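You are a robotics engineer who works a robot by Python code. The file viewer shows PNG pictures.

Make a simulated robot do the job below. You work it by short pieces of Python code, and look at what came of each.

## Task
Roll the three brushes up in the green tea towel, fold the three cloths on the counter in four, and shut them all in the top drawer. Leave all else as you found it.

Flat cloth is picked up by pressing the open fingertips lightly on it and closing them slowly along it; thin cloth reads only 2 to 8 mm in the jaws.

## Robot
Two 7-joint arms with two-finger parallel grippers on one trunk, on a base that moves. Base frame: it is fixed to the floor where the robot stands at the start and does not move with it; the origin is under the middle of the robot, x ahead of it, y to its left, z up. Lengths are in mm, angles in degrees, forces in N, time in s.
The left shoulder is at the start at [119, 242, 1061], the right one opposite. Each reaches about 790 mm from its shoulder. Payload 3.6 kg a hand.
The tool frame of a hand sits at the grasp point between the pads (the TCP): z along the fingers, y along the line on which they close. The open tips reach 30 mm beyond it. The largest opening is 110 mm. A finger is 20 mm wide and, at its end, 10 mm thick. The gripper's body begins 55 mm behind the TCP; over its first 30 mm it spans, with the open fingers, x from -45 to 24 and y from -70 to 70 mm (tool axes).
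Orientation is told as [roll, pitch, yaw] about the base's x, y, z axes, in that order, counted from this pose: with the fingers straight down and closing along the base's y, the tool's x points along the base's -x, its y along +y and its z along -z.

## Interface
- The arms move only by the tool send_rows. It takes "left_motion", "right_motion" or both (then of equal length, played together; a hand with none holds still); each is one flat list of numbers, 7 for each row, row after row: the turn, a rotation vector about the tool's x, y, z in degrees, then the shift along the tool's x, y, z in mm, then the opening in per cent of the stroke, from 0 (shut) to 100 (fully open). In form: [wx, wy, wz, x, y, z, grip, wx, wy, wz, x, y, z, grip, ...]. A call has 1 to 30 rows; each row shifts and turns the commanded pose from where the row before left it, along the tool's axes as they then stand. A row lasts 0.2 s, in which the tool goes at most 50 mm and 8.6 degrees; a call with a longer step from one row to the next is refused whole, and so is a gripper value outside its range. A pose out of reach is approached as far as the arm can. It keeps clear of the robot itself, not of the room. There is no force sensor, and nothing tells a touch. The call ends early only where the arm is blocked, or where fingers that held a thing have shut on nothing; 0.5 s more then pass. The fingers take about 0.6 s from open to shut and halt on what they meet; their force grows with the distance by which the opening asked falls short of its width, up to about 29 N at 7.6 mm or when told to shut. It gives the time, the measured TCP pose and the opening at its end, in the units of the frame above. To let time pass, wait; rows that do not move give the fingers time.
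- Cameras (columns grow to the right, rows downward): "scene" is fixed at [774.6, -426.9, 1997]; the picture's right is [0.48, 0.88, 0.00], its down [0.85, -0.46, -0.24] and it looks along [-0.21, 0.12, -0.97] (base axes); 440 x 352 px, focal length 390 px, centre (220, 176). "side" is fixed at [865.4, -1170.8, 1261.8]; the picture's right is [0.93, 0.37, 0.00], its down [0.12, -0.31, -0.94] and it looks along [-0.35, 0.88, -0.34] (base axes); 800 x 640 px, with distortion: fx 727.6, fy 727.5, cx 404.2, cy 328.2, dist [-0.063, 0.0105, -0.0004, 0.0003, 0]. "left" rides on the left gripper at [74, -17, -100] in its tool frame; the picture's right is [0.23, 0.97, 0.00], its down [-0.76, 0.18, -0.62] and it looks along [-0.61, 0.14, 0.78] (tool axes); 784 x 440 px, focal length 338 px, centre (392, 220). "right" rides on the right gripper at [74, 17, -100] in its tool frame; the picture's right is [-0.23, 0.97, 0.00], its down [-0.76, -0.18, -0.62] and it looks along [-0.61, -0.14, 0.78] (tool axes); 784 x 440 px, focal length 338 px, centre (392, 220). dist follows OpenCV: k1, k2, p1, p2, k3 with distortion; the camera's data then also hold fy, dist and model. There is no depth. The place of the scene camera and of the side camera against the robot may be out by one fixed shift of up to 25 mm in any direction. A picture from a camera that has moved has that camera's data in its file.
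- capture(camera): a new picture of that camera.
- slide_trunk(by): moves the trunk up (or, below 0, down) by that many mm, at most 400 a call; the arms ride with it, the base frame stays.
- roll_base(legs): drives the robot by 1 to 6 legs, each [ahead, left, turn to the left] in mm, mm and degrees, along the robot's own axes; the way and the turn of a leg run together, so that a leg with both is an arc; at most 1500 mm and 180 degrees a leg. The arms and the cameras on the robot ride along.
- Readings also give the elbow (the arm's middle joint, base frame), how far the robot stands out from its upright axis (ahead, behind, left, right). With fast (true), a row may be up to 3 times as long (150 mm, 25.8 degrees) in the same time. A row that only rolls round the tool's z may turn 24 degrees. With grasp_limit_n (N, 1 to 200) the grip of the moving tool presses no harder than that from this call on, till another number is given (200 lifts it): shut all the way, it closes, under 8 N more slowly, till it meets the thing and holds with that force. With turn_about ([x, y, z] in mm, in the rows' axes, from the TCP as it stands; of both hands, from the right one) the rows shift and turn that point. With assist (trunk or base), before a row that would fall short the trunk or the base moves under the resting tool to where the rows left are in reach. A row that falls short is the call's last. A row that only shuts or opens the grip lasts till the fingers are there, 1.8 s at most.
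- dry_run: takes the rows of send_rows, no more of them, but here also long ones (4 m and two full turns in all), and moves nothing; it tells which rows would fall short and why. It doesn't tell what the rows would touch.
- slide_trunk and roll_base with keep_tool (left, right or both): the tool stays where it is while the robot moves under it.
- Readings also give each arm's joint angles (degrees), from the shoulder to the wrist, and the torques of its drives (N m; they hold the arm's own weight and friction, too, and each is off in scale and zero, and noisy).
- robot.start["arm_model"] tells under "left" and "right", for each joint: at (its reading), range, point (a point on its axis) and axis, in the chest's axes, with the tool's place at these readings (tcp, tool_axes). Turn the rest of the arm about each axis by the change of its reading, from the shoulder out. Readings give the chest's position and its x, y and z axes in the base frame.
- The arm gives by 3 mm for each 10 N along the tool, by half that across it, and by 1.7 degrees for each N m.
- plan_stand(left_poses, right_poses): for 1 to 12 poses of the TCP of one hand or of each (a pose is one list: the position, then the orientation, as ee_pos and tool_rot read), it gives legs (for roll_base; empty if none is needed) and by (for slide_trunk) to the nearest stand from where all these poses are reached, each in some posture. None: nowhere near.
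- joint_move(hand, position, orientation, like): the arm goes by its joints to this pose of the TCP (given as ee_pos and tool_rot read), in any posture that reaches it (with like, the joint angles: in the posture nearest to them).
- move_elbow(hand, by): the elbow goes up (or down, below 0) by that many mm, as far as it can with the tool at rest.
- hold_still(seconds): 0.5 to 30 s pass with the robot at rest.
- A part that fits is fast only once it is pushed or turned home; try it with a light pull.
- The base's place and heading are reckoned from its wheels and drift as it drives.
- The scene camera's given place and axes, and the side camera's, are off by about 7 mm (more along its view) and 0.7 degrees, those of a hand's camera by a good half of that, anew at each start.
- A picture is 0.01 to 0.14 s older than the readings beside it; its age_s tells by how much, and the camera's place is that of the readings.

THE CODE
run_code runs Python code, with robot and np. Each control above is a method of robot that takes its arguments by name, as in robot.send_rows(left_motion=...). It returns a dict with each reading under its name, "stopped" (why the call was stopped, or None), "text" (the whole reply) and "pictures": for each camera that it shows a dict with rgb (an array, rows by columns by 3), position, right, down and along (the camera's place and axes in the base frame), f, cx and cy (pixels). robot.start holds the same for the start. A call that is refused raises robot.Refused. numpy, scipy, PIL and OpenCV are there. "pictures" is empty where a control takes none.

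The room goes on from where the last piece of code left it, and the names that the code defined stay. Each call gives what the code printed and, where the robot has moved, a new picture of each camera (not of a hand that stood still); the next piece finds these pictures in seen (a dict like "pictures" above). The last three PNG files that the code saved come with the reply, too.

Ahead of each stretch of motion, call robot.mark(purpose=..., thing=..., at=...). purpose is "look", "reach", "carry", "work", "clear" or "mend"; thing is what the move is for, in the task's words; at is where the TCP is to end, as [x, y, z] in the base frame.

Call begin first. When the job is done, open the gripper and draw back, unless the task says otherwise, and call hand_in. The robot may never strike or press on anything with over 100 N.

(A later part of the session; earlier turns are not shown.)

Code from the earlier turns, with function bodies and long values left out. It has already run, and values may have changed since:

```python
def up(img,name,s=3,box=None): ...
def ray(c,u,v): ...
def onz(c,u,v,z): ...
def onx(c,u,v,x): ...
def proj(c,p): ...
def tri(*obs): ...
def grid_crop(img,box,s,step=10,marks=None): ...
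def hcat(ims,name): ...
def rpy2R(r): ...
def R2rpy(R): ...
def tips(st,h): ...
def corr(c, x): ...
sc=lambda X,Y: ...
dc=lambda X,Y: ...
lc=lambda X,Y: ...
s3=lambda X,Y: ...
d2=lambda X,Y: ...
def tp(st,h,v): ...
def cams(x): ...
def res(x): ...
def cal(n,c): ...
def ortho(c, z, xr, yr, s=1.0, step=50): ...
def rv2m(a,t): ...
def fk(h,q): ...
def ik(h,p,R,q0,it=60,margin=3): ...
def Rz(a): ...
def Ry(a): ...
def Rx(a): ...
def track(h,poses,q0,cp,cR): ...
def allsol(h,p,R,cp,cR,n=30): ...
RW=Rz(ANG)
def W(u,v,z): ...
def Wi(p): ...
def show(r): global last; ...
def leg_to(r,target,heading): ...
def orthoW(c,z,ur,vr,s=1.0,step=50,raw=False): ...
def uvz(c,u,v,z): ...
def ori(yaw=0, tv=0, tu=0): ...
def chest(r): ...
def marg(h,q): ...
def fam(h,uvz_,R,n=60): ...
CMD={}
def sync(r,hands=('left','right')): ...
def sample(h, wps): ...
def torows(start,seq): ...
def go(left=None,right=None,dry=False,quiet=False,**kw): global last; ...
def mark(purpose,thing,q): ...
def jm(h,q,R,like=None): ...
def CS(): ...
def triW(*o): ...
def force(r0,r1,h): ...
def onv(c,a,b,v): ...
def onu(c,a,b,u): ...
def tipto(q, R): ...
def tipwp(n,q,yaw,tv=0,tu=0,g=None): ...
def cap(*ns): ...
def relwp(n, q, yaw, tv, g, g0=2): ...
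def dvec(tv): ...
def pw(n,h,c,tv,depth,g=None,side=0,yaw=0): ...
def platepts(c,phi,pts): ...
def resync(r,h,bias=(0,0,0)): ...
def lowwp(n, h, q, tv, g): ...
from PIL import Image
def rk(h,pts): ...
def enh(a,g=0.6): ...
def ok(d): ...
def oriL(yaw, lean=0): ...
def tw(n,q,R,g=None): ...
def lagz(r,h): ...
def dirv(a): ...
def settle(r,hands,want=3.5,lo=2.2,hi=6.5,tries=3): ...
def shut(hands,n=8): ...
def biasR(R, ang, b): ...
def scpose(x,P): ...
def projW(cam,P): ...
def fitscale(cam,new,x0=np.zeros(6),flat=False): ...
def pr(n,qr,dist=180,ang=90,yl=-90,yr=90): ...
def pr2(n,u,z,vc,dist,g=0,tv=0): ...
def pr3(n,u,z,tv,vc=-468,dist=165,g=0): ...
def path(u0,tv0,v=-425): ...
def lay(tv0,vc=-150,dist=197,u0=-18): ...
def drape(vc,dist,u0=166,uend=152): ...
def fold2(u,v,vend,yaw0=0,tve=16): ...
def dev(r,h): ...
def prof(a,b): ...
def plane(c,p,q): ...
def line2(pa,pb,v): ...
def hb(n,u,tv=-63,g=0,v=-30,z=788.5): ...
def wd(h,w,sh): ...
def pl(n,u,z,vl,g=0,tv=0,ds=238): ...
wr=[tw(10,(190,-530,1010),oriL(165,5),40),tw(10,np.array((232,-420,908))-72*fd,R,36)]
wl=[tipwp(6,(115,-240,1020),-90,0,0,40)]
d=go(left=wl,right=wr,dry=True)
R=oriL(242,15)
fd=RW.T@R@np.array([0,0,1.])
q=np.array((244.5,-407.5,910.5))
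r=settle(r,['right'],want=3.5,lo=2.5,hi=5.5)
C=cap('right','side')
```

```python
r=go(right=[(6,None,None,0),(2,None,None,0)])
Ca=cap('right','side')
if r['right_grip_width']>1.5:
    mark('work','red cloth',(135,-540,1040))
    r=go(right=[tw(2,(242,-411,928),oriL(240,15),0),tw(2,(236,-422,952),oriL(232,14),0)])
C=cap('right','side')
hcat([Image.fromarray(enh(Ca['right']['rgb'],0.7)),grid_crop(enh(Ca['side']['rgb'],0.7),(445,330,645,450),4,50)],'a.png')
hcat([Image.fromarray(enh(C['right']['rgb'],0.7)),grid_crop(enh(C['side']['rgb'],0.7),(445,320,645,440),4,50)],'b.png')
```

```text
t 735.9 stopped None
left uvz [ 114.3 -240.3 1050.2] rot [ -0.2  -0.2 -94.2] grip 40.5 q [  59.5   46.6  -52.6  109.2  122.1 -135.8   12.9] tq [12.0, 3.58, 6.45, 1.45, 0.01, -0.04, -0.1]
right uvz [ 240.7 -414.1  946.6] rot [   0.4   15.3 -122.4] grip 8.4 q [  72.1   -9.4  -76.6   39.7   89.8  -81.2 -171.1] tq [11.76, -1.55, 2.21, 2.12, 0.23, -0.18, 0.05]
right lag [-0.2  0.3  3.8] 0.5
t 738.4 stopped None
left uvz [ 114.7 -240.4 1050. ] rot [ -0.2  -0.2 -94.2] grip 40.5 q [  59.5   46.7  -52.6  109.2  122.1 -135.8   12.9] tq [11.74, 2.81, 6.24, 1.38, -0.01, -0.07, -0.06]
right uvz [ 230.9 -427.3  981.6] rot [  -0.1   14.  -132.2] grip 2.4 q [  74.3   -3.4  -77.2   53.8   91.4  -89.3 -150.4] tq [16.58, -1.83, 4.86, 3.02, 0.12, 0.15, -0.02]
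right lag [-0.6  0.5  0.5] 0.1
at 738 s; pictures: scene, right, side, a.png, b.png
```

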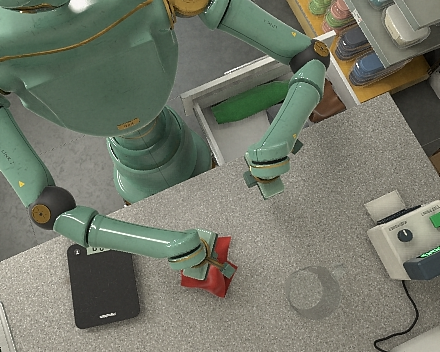

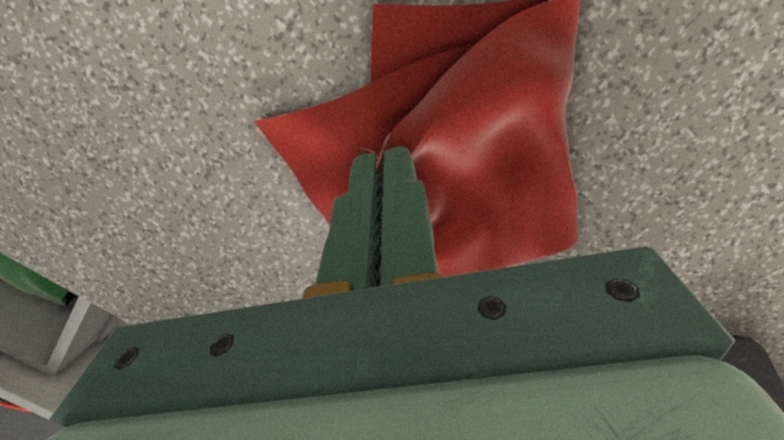

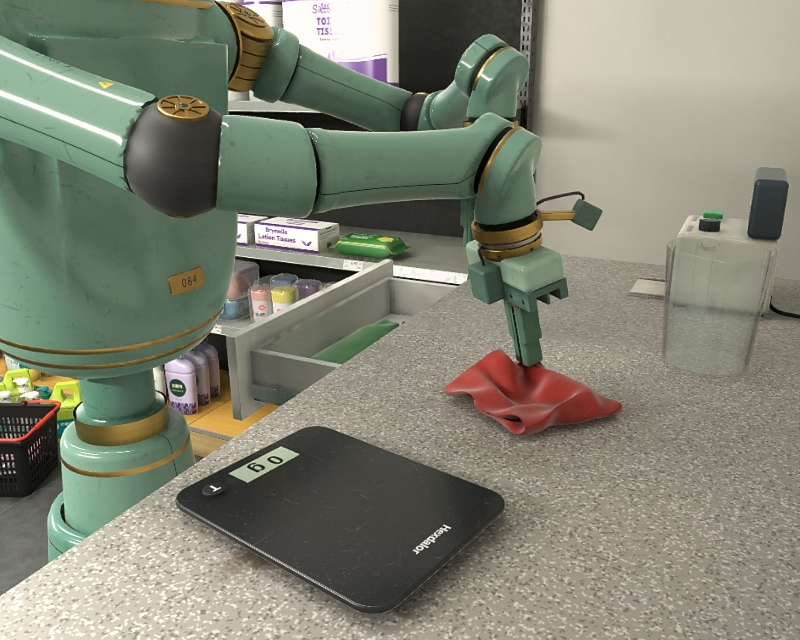

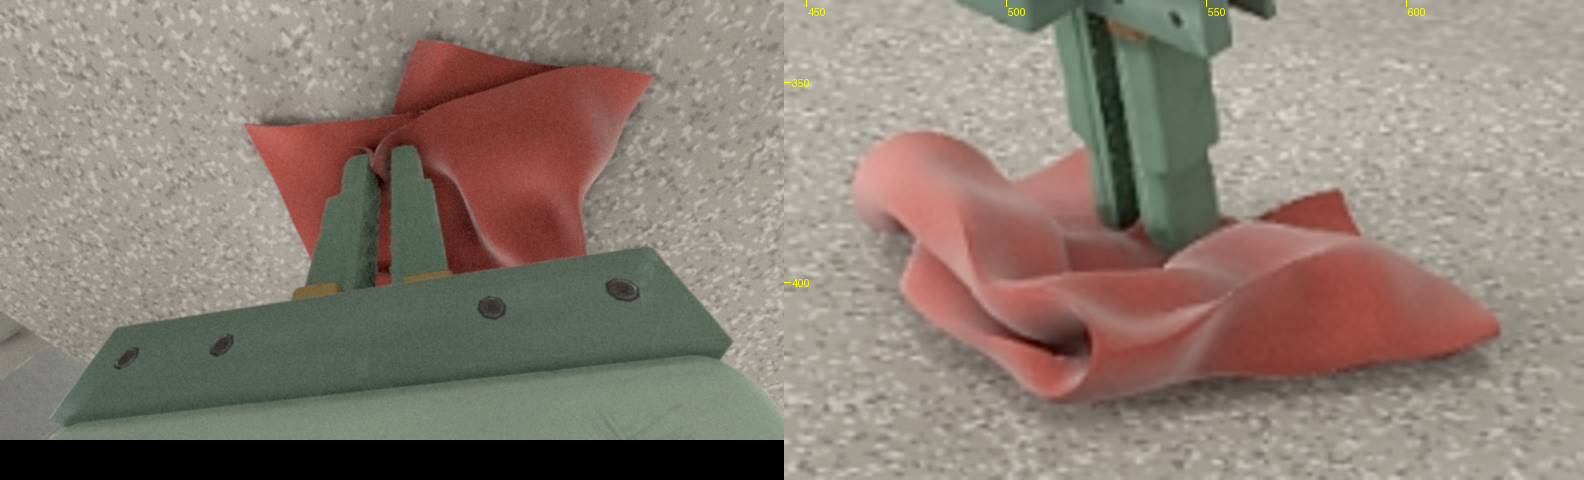

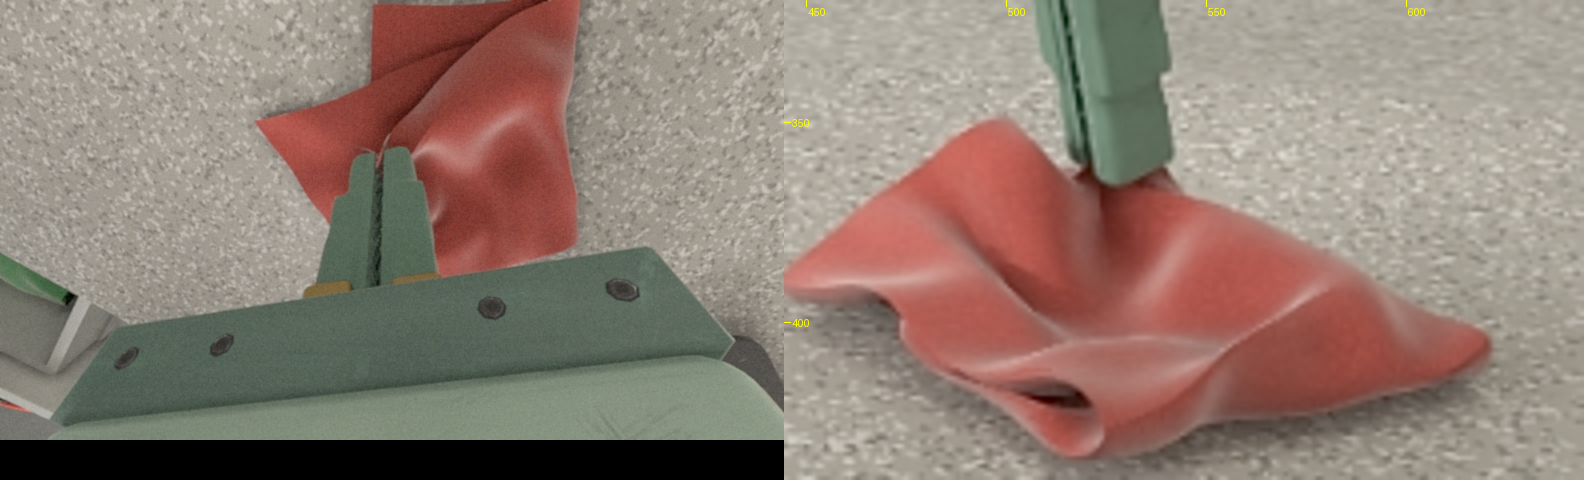

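```python
mark('work','red cloth',(195,-530,1025))
Rr=RW@Rx(12)@RW.T@ori(112)
wr=[tw(6,(222,-462,985),oriL(190,10),0),tw(11,(192,-522,995),Rr,0)]
wl=[(9,None,None,None),tipwp(8,(195,-345,985),-105,0,0,40)]
d=go(left=wl,right=wr,dry=True)
if ok(d):
    r=go(left=wl,right=wr)
    C=cap('left','right','side','scene')
    hcat([orthoW(C['left'],908,(110,330),(-520,-300),3.6,20),grid_crop(enh(C['side']['rgb'],0.7),(425,290,645,450),4,50)],'a.png')
```

```text
left rows 17 max turn 1.9 max step 22.7
right rows 17 max turn 7.3 max step 10.5
every row is in reach
t 742.3 stopped None
left uvz [ 195.1 -345.5 1015.1] rot [  -0.4    0.  -109.5] grip 40.5 q [  60.8   19.9  -50.9   82.6  107.  -139.    -6.5] tq [14.19, 0.97, 5.36, 3.2, -0.08, 0.07, -0.11]
right uvz [ 191.4 -527.8 1024.2] rot [ -4.4 -11.3 108.1] grip 2.4 q [ 80.3  18.1 -82.1  78.5 111.9 -96.4 -23.6] tq [16.33, 0.14, 6.86, 2.05, 0.27, 0.11, 0.02]
left lag [ 0.1 -0.5  0.1] 0.5
right lag [-0.6  0.5 -0.1] 0.2
at 742 s; pictures: scene, right, left, side, a.png
```

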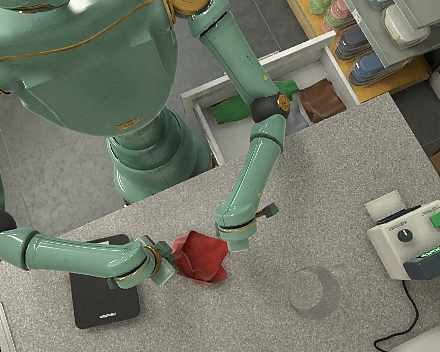

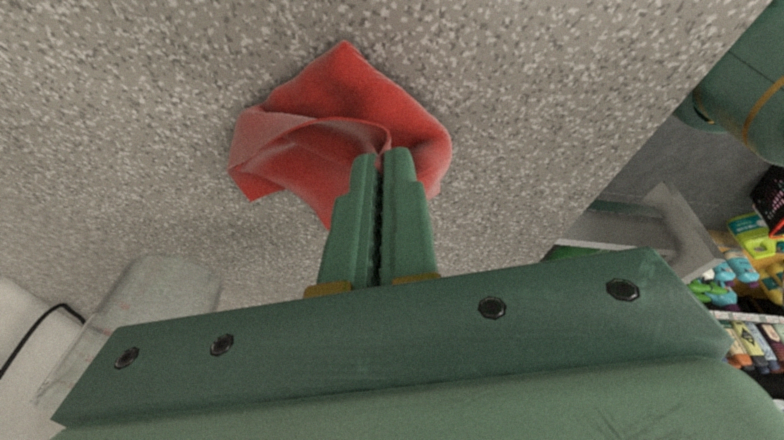

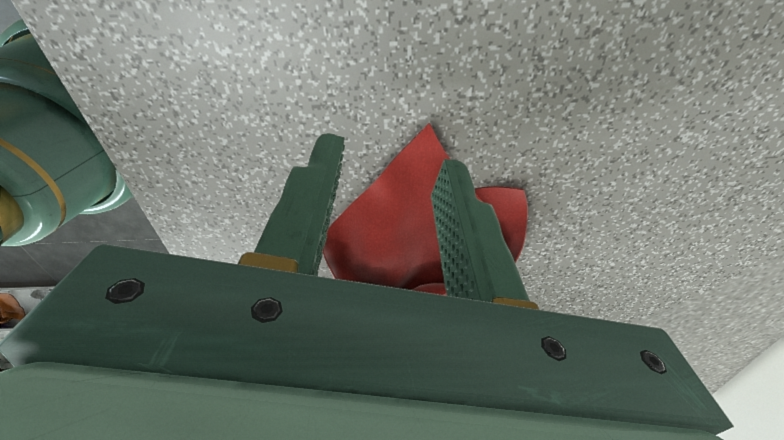

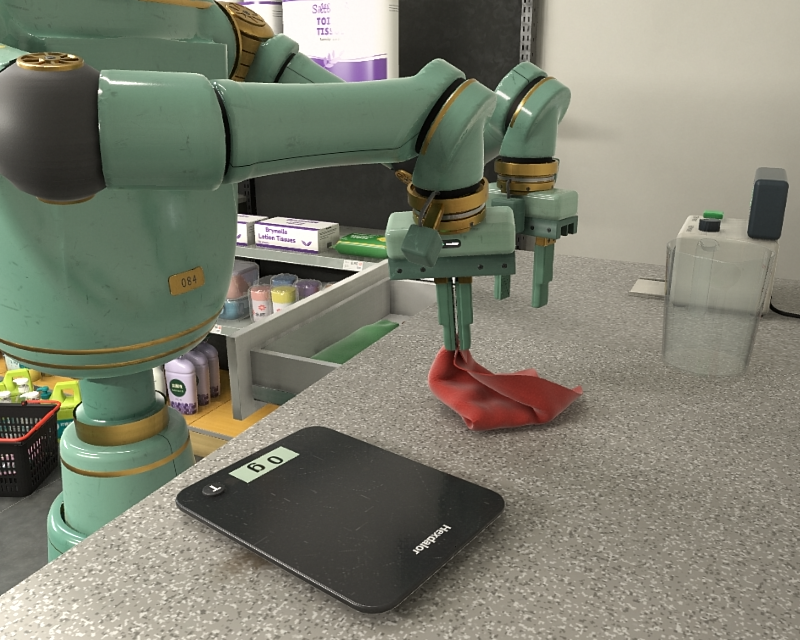

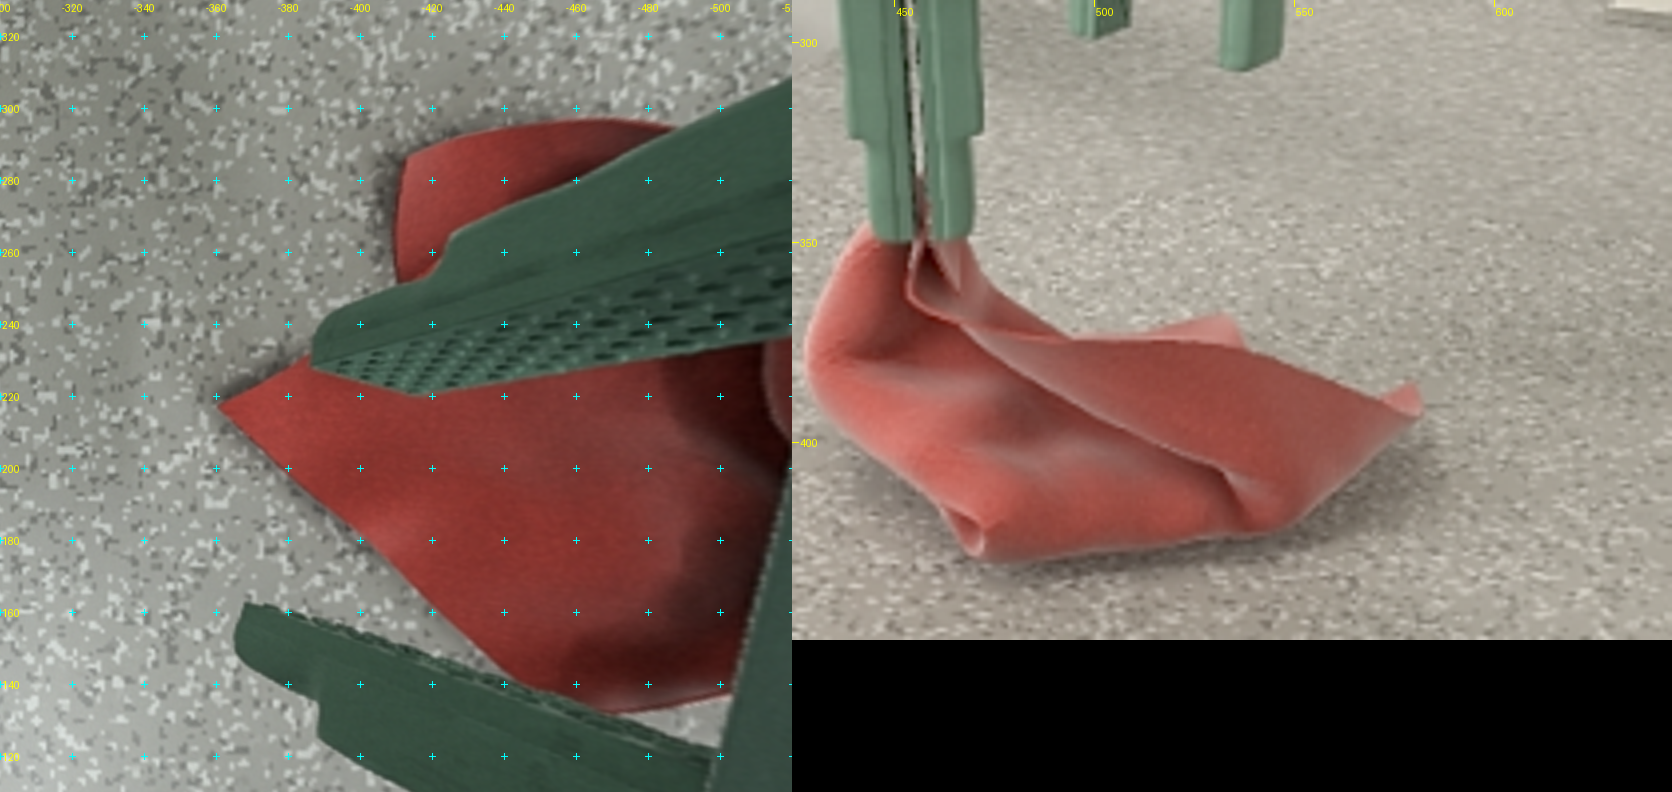

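```python
mark('reach','red cloth',(213,-393,934))
r=go(left=[tipwp(3,(212,-392,935),-102,0,0,35),tipwp(2,(213,-393,904),-102,0,0,35)])
r=settle(r,['left'],want=4,lo=2.8,hi=6)
print(dev(r,'left').round(2).tolist(),Wi(CMD['left'][0]))
C=cap('left','right')
hcat([Image.fromarray(enh(C['left']['rgb'],0.7)),Image.fromarray(enh(C['right']['rgb'],0.7))],'a.png')
```

```text
t 743.9 stopped None
left uvz [ 212.9 -393.7  936.1] rot [   0.2   -0.2 -106.4] grip 33.5 q [  56.2    8.8  -50.6   66.2   84.3 -121.3  -20.6] tq [11.51, -0.31, 3.47, 2.69, 0.08, -0.09, -0.14]
right uvz [ 191.1 -527.8 1024.4] rot [ -4.4 -11.2 108.2] grip 2.4 q [ 80.3  18.1 -82.1  78.5 111.9 -96.4 -23.8] tq [15.76, 0.22, 6.53, 1.68, 0.25, 0.17, 0.05]
left lag [-0.1 -0.7  2.1] 0.3
left lag [-0.1 -0.7  3.9] 0.4
[-0.36, -0.23, -0.12] [ 213.  -393.   932.1]
at 744 s; pictures: scene, left, side, a.png
```

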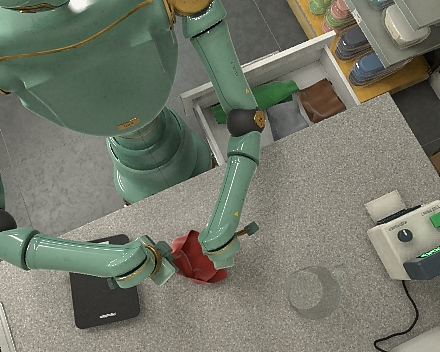

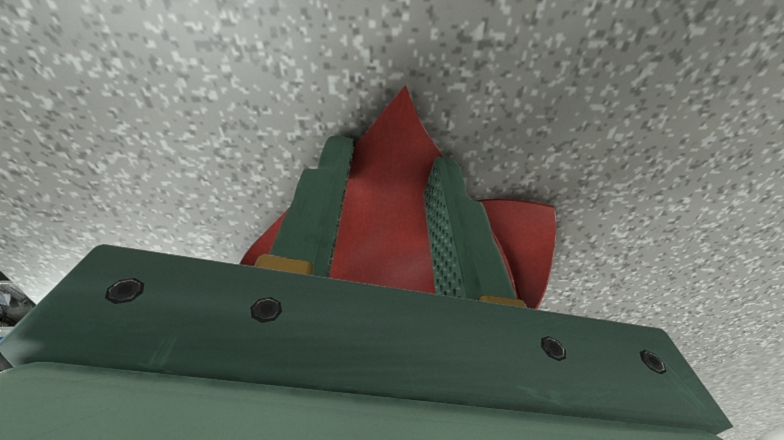

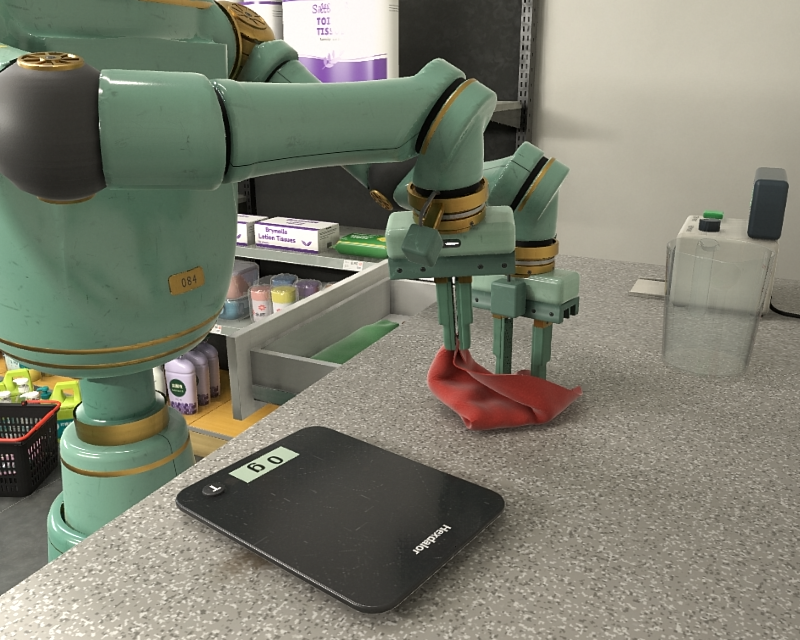

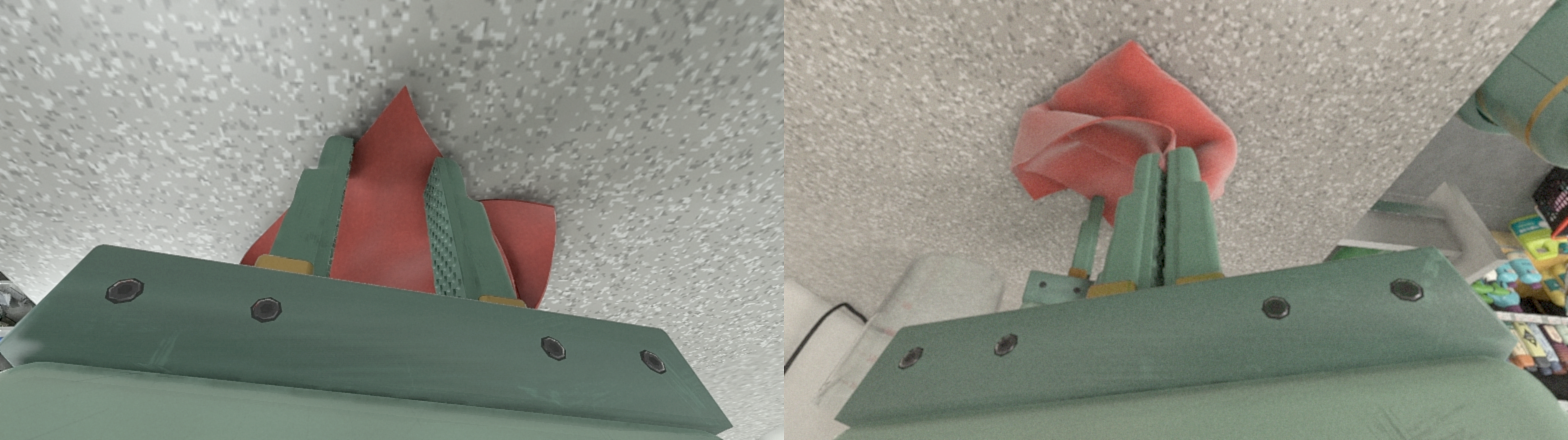

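```python
r=go(left=[(6,None,None,0),(2,None,None,0)],quiet=True);print(r['left_grip_width'])
if r['left_grip_width']>1.5:
    mark('work','red cloth',(120,-315,1180))
    w=[(tipwp(4,(205,-372,975),-98,0,0,0),tw(4,(192,-520,1020),RW@Rx(7)@RW.T@ori(104),0)),pr2(4,165,1075,-420,175),pr2(4,110,1160,-405,192)]
    wl=[a for a,b in w];wr=[b for a,b in w]
    d=go(left=wl,right=wr,dry=True)
    if ok(d):
        r=go(left=wl,right=wr)
        C=cap('left','right','side','scene')
        hcat([grid_crop(enh(C['side']['rgb'],0.7),(360,150,580,400),3.2,50),grid_crop(enh(C['scene']['rgb'],0.7),(120,160,280,300),5,50)],'a.png')
```

```text
left lag [ 0.3 -1.1  4. ] 0.5
6.2
left rows 12 max turn 2.0 max step 31.6
right rows 12 max turn 3.9 max step 31.2
every row is in reach
t 754.7 stopped None
left uvz [ 109.5 -309.4 1190. ] rot [  0.2   0.1 -94.4] grip 2.2 q [  95.1   40.6  -73.1  107.3  146.5 -135.5   27.9] tq [12.94, 0.84, 6.67, -1.47, -0.02, 0.07, -0.13]
right uvz [ 113.2 -500.5 1193.5] rot [ 0.1  0.2 85.5] grip 2.4 q [ 109.6   13.1  -91.2   90.3  142.  -113.    24.8] tq [14.09, 1.48, 6.43, -2.46, -0.05, 0.1, -0.01]
left lag [-0.5 -0.4  0. ] 0.3
right lag [-0.8  0.5  0.5] 0.3
at 757 s; pictures: scene, right, left, side, a.png
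```

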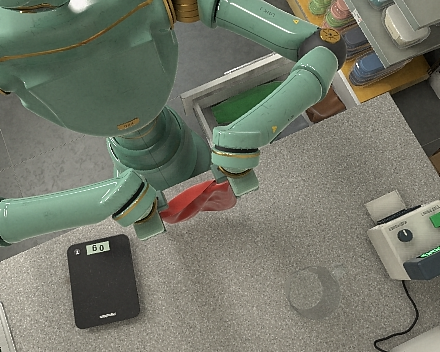

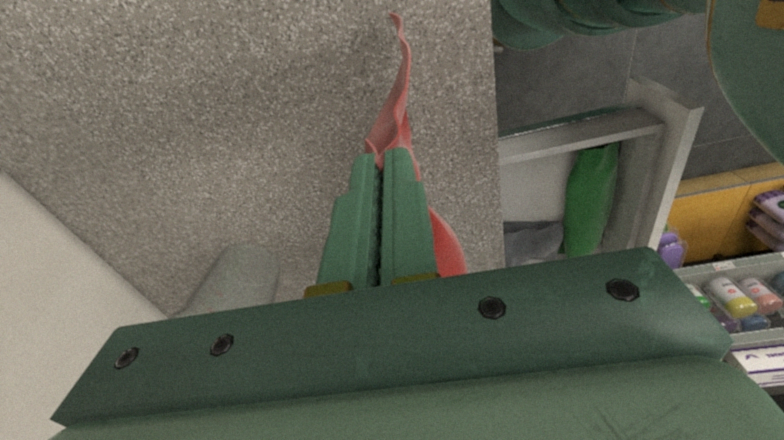

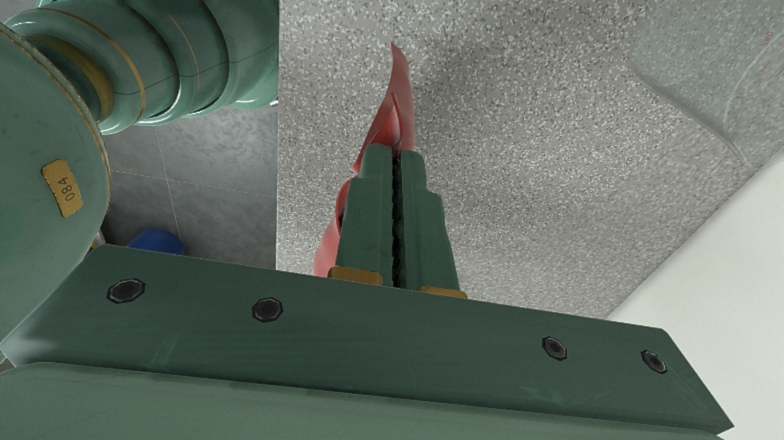

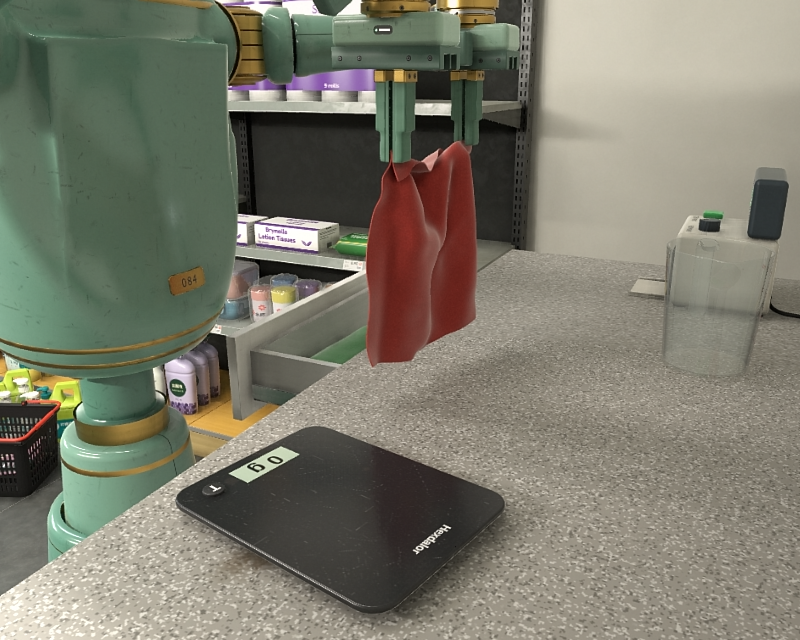

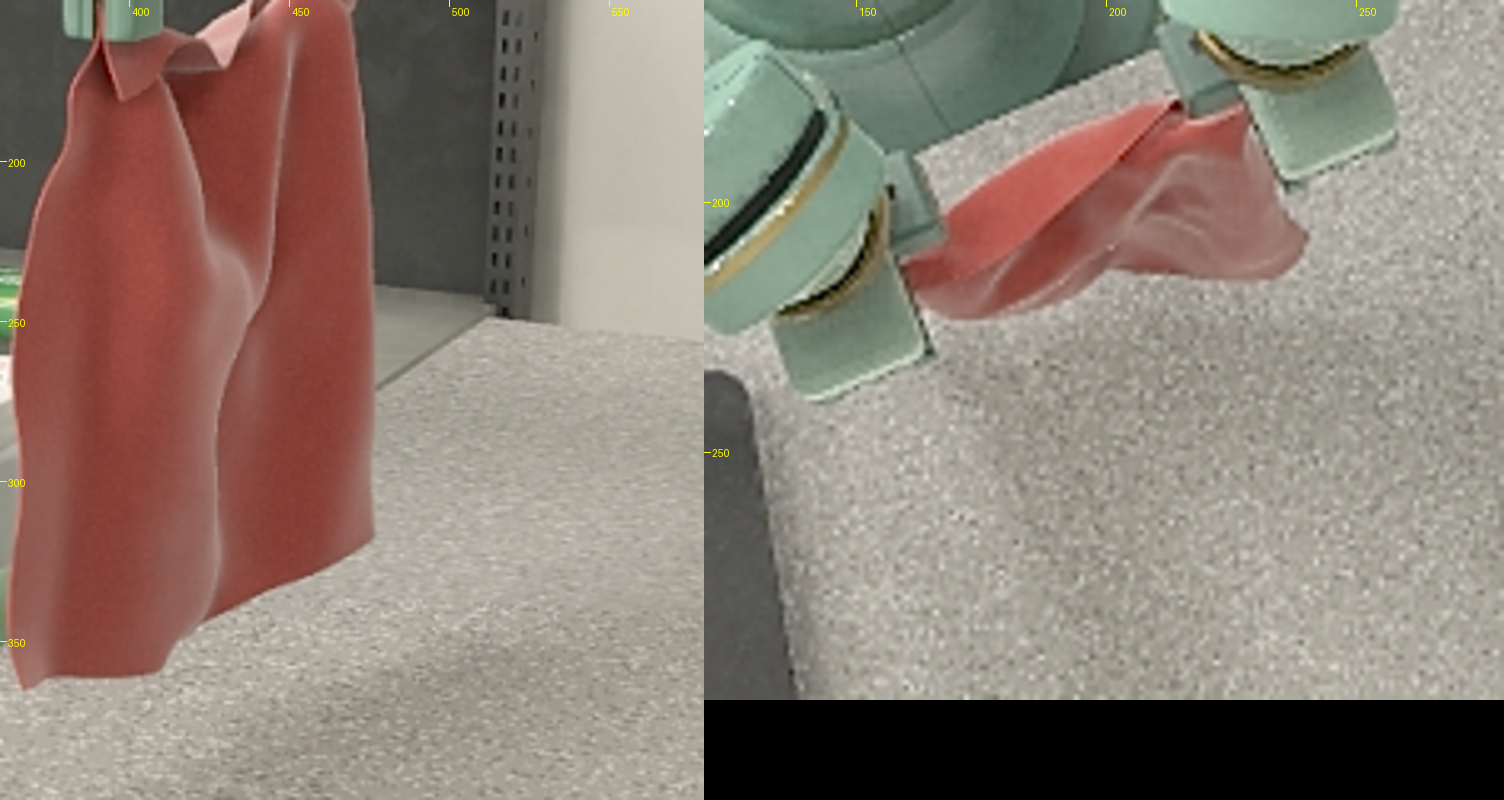

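```python
vc=-415;ds=198
mark('work','red cloth',(238,-316,944))
w=[pr2(4,-14,1128,vc,ds,0,-8),pr2(2,-16,1084,vc,ds,0,-8),pr2(3,60,1058,vc,ds,0,-6),pr2(4,145,1000,vc,ds,0,-4),pr2(3,200,945,vc,ds,0,-3),pr2(3,238,914,vc,ds,0,-3)]
wl=[a for a,b in w];wr=[b for a,b in w]
print(wd('left',wl,np.array([-269,-248,1284.])));print(wd('right',wr,np.array([-269,-732,1284.])))
d=go(left=wl,right=wr,dry=True)
```

```text
[366, 320, 274, 242, 237, 233, 252, 283, 314, 338, 362, 386, 410, 433, 456, 478, 496, 512, 522]
[431, 390, 349, 322, 318, 315, 329, 354, 379, 399, 420, 441, 462, 483, 504, 523, 540, 555, 565]
left rows 19 max turn 2.0 max step 41.6
right rows 19 max turn 2.0 max step 41.7
every row is in reach
at 758 s; pictures: scene, side
```

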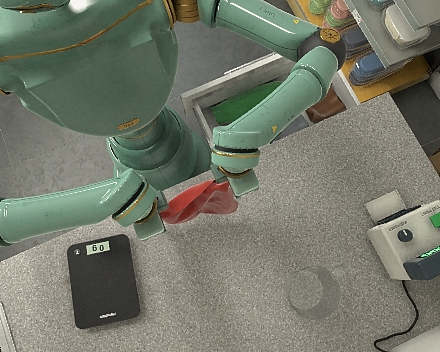

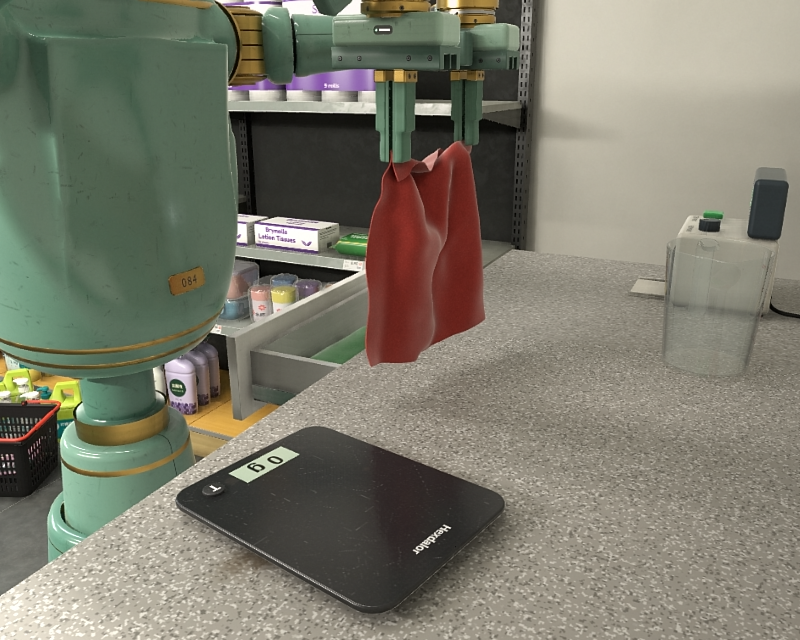

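```python
w=[pr2(4,-14,1128,vc,ds,0,10),pr2(2,-18,1084,vc,ds,0,10),pr2(3,60,1058,vc,ds,0,8),pr2(4,145,1000,vc,ds,0,5),pr2(3,202,945,vc,ds,0,2),pr2(3,242,914,vc,ds,0,0)]
wl=[a for a,b in w];wr=[b for a,b in w]
print(wd('left',wl,np.array([-269,-248,1284.])));print(wd('right',wr,np.array([-269,-732,1284.])))
d=go(left=wl,right=wr,dry=True)
if ok(d):
    r=go(left=wl,right=wr)
    C=cap('left','right','side','scene')
    hcat([grid_crop(enh(C['side']['rgb'],0.7),(320,300,600,460),3.2,50),orthoW(C['scene'],907,(-30,300),(-580,-250),2.2,50)],'a.png')
```

```text
[382, 353, 324, 307, 301, 298, 313, 340, 366, 386, 405, 424, 443, 462, 481, 498, 514, 529, 537]
[445, 418, 390, 374, 369, 366, 378, 401, 424, 441, 458, 475, 492, 509, 526, 542, 557, 571, 578]
left rows 19 max turn 2.5 max step 38.6
right rows 19 max turn 2.5 max step 38.8
every row is in reach
t 764.0 stopped None
left uvz [ 241.7 -315.7  943.5] rot [ -0.2   0.  -94.4] grip 2.2 q [  64.8   19.3  -62.3   61.6   93.6 -110.4  -19.2] tq [16.45, -0.02, 5.05, 2.12, -0.04, -0.04, -0.1]
right uvz [ 245.6 -514.5  946.8] rot [ 0.3  0.2 85.5] grip 2.4 q [ 79.   -3.2 -91.5  38.8 108.9 -93.5 -18.4] tq [17.32, -0.3, 3.68, 1.18, -0.14, 0.06, 0.08]
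left lag [-0.3  0.3 -0.5] 0.2
right lag [-0.4 -0.5 -0.2] 0.4
at 764 s; pictures: scene, right, left, side, a.png
```

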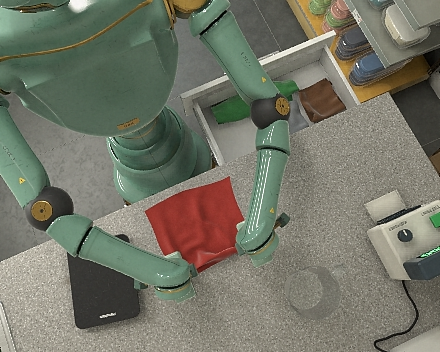

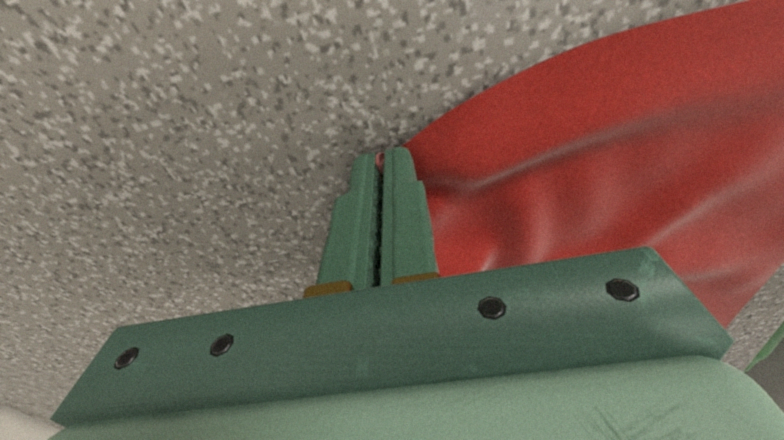

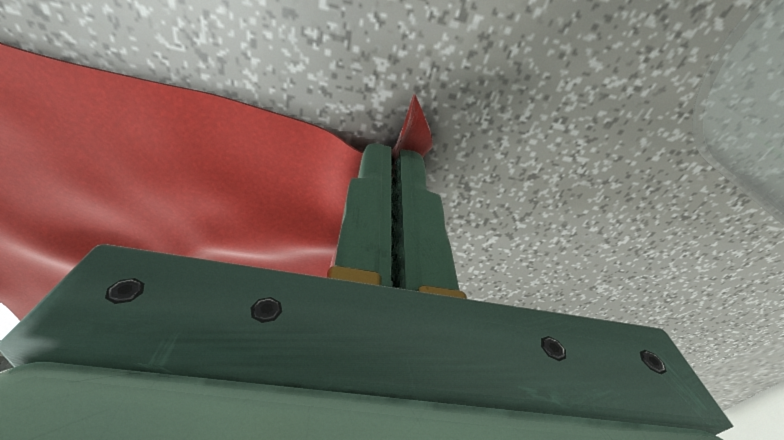

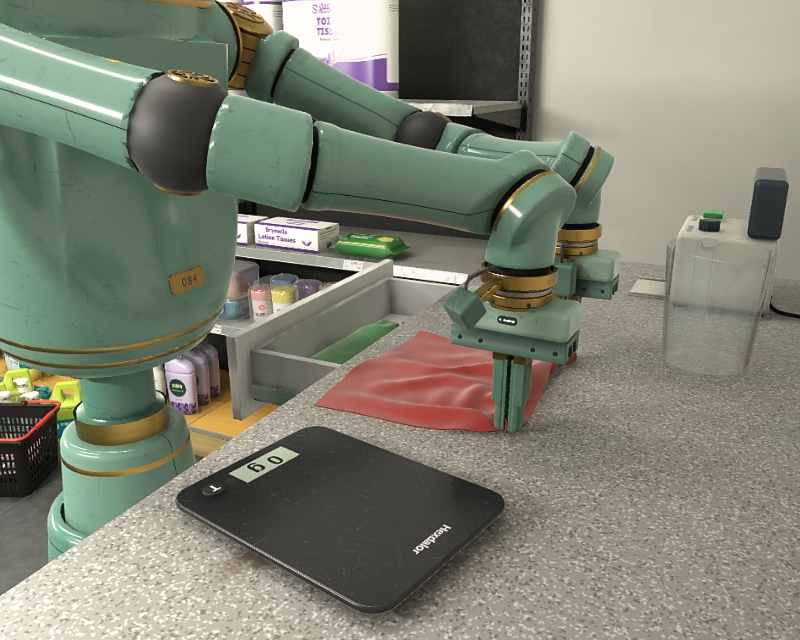

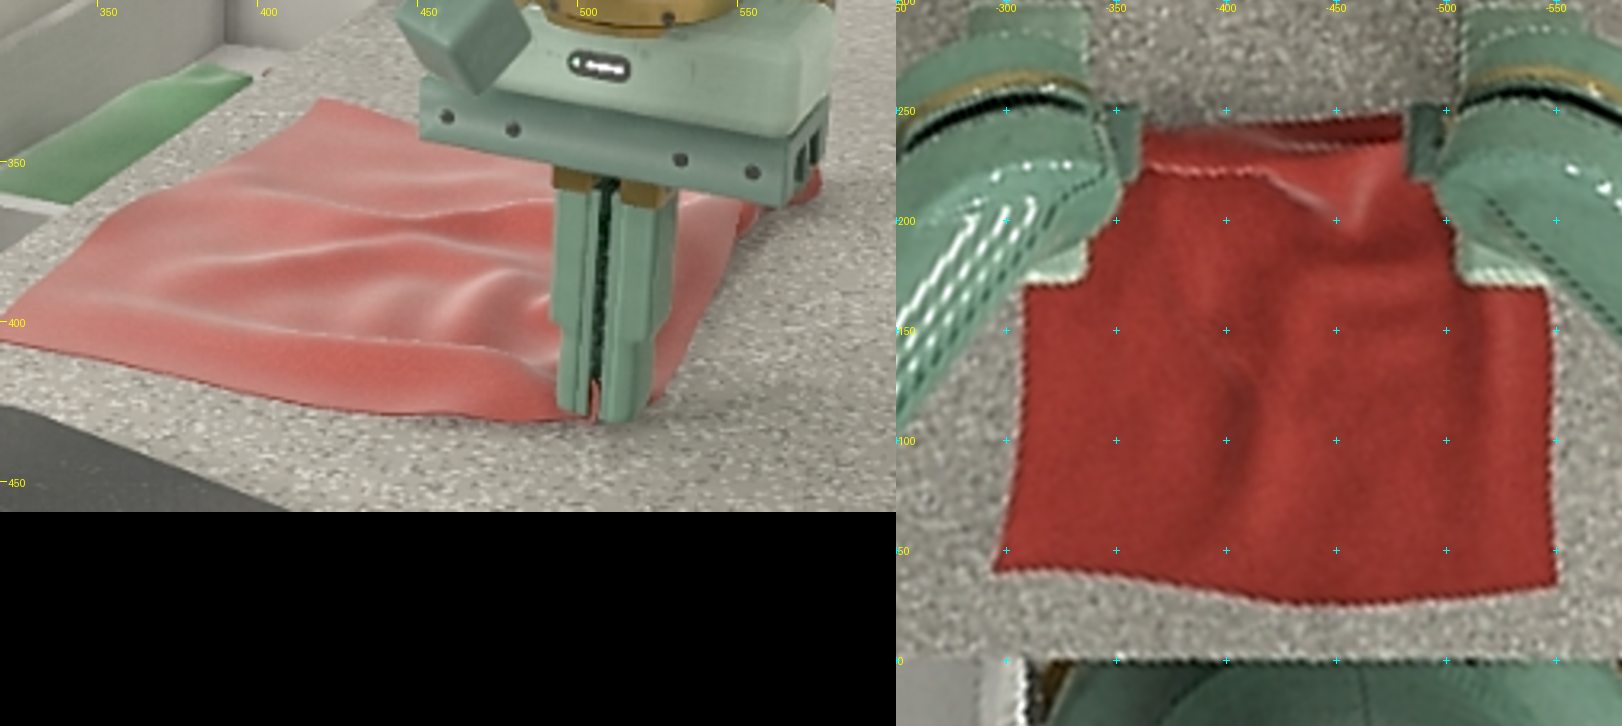

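```python
mark('clear','red cloth',(200,-325,1010))
wl=[tipwp(3,(262,-314,914),-90,0,0,26),tipwp(2,(280,-312,917),-90,-4,0,28),tipwp(2,(276,-312,955),-90,-4,0,34),tipwp(3,(215,-322,985),-90,0,0,46)]
wr=[tipwp(3,(258,-515,917),90,-3,0,28),tipwp(2,(268,-516,920),90,-7,0,30),tipwp(2,(266,-516,958),90,-6,0,34),tipwp(3,(219,-522,988),90,0,0,46)]
d=go(left=wl,right=wr,dry=True)
if ok(d):
    r=go(left=wl,right=wr)
    C=cap('left','right','side','scene')
    hcat([grid_crop(enh(C['side']['rgb'],0.7),(310,300,630,460),3,50),orthoW(C['scene'],907,(-10,320),(-590,-260),2.2,50)],'a.png')
    hcat([orthoW(C['left'],908,(0,330),(-470,-260),2.6,20),orthoW(C['right'],911,(0,330),(-590,-380),2.6,20)],'b.png')
```

```text
left rows 10 max turn 2.0 max step 27.9
right rows 10 max turn 2.0 max step 22.1
every row is in reach
t 766.4 stopped None
left uvz [ 214.8 -321.9 1014.6] rot [  0.3  -0.1 -94.5] grip 46.2 q [  69.    25.5  -63.2   78.1  106.7 -122.7   -2.8] tq [16.03, 0.27, 5.66, 2.07, 0.12, -0.12, -0.17]
right uvz [ 218.2 -521.8 1017.7] rot [ 0.1  0.2 85.4] grip 46.2 q [  86.     7.2  -91.    62.6  115.4 -102.2   -2. ] tq [17.04, -0.6, 5.87, 0.46, 0.11, -0.1, -0.03]
left lag [-0.2  0.1 -0.4] 0.4
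right lag [-0.8  0.2 -0.3] 0.4
at 766 s; pictures: scene, right, left, side, a.png, b.png
```

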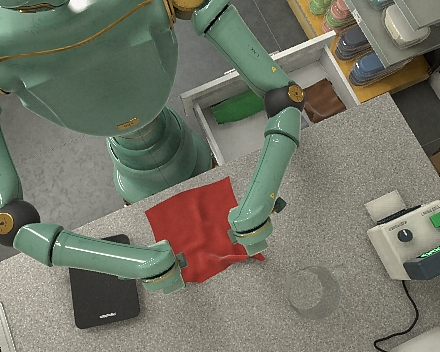

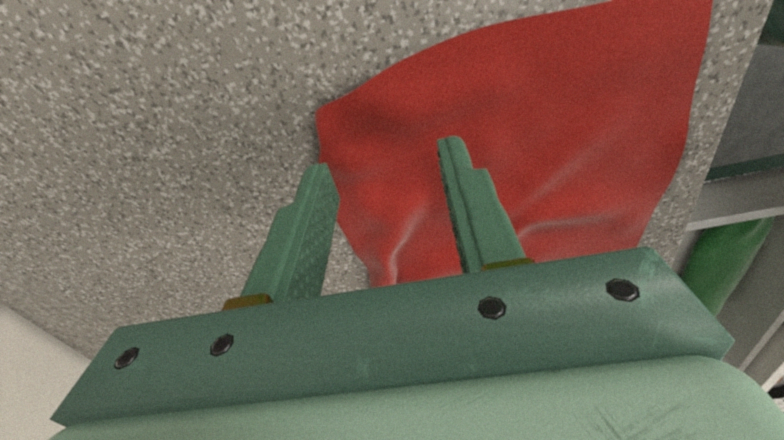

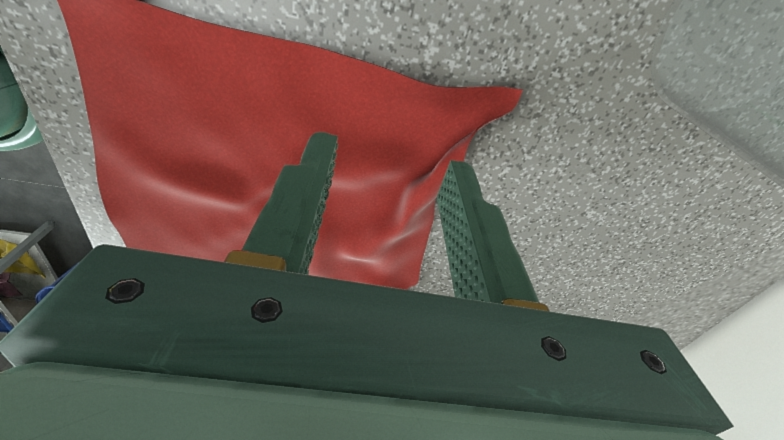

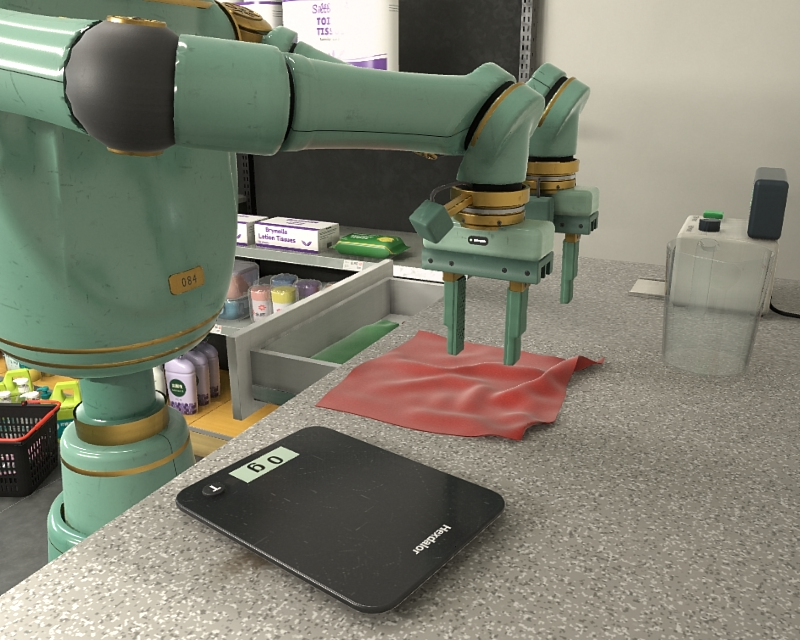

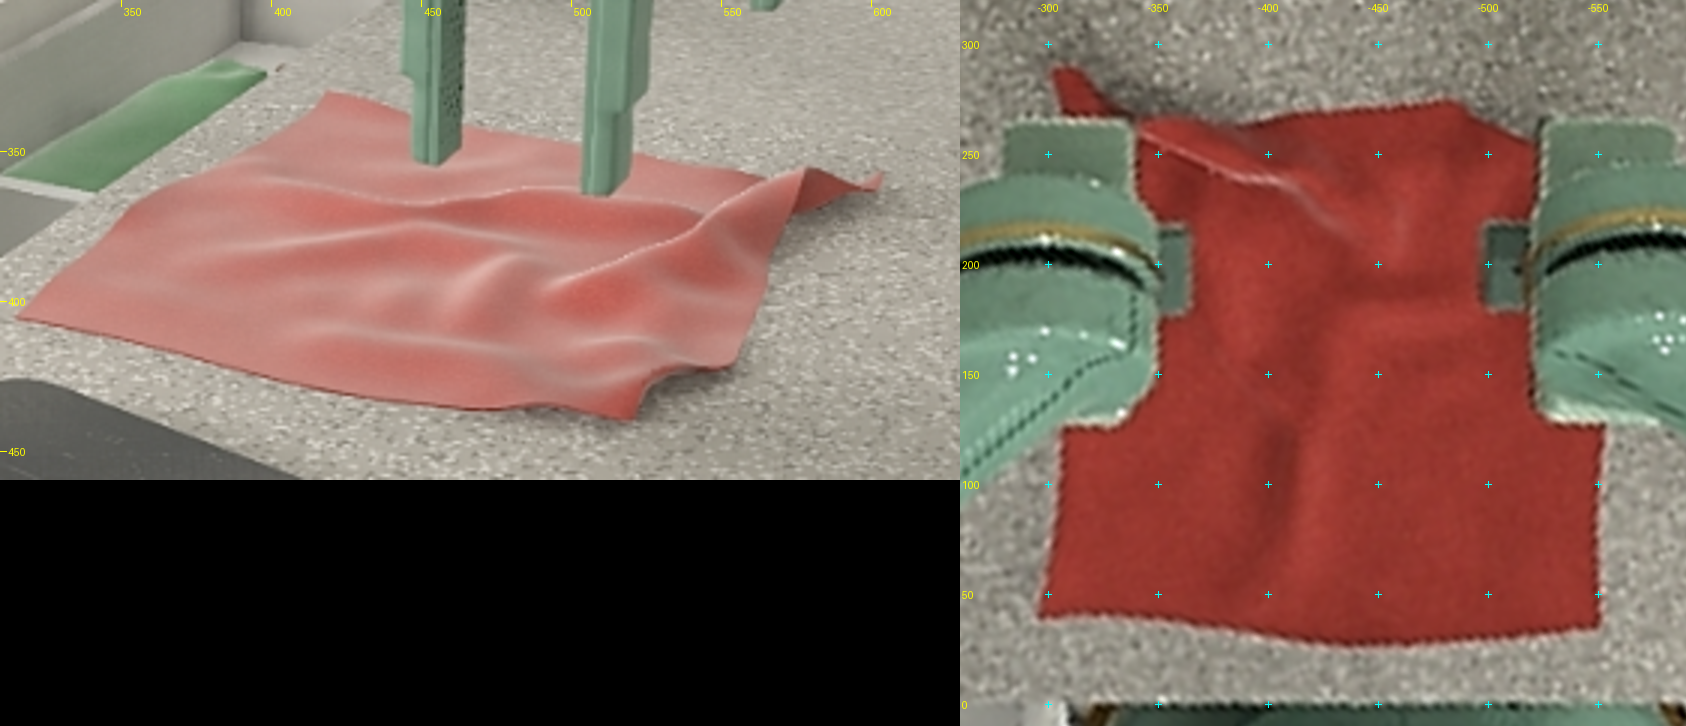

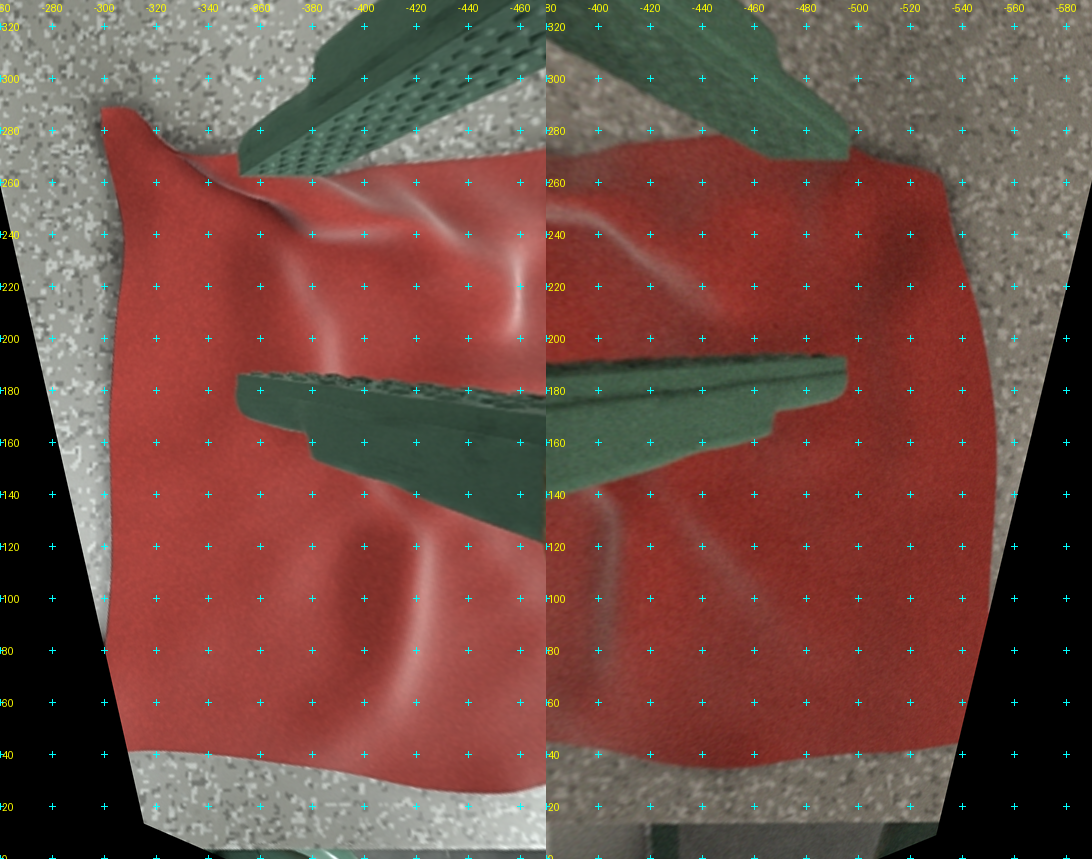

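```python
hcat([grid_crop(enh(C['side']['rgb'],0.7),(460,390,580,455),8,10),grid_crop(enh(C['right']['rgb'],0.6),(290,40,450,260),4,20)],'a.png')
for p in [(315,406),(520,439),(555,421),(419,330),(603,358),(470,437)]: print(p,uvz(C['side'],*p,906))
for p in [(317,110),(712,0),(690,140)]: print(p,uvz(C['right'],*p,909),uvz(C['right'],*p,914))
print(uvz(C['left'],523,90,906),uvz(C['left'],523,90,915))
```

```text
(315, 406) [  34.9 -549.4  906. ]
(520, 439) [ 254.5 -529.1  906. ]
(555, 421) [ 275.2 -477.3  906. ]
(419, 330) [  34.3 -282.7  906. ]
(603, 358) [ 284.8 -282.7  906. ]
(470, 437) [ 209.2 -545.4  906. ]
(317, 110) [ 262.  -530.8  909. ] [ 260.5 -532.3  914. ]
(712, 0) [  42.9 -537.6  909. ] [  46.7 -538.9  914. ]
(690, 140) [  30.7 -455.   909. ] [  34.8 -458.4  914. ]
[ 290.  -299.4  906. ] [ 285.9 -297.3  915. ]
at 766 s; pictures: a.png
```

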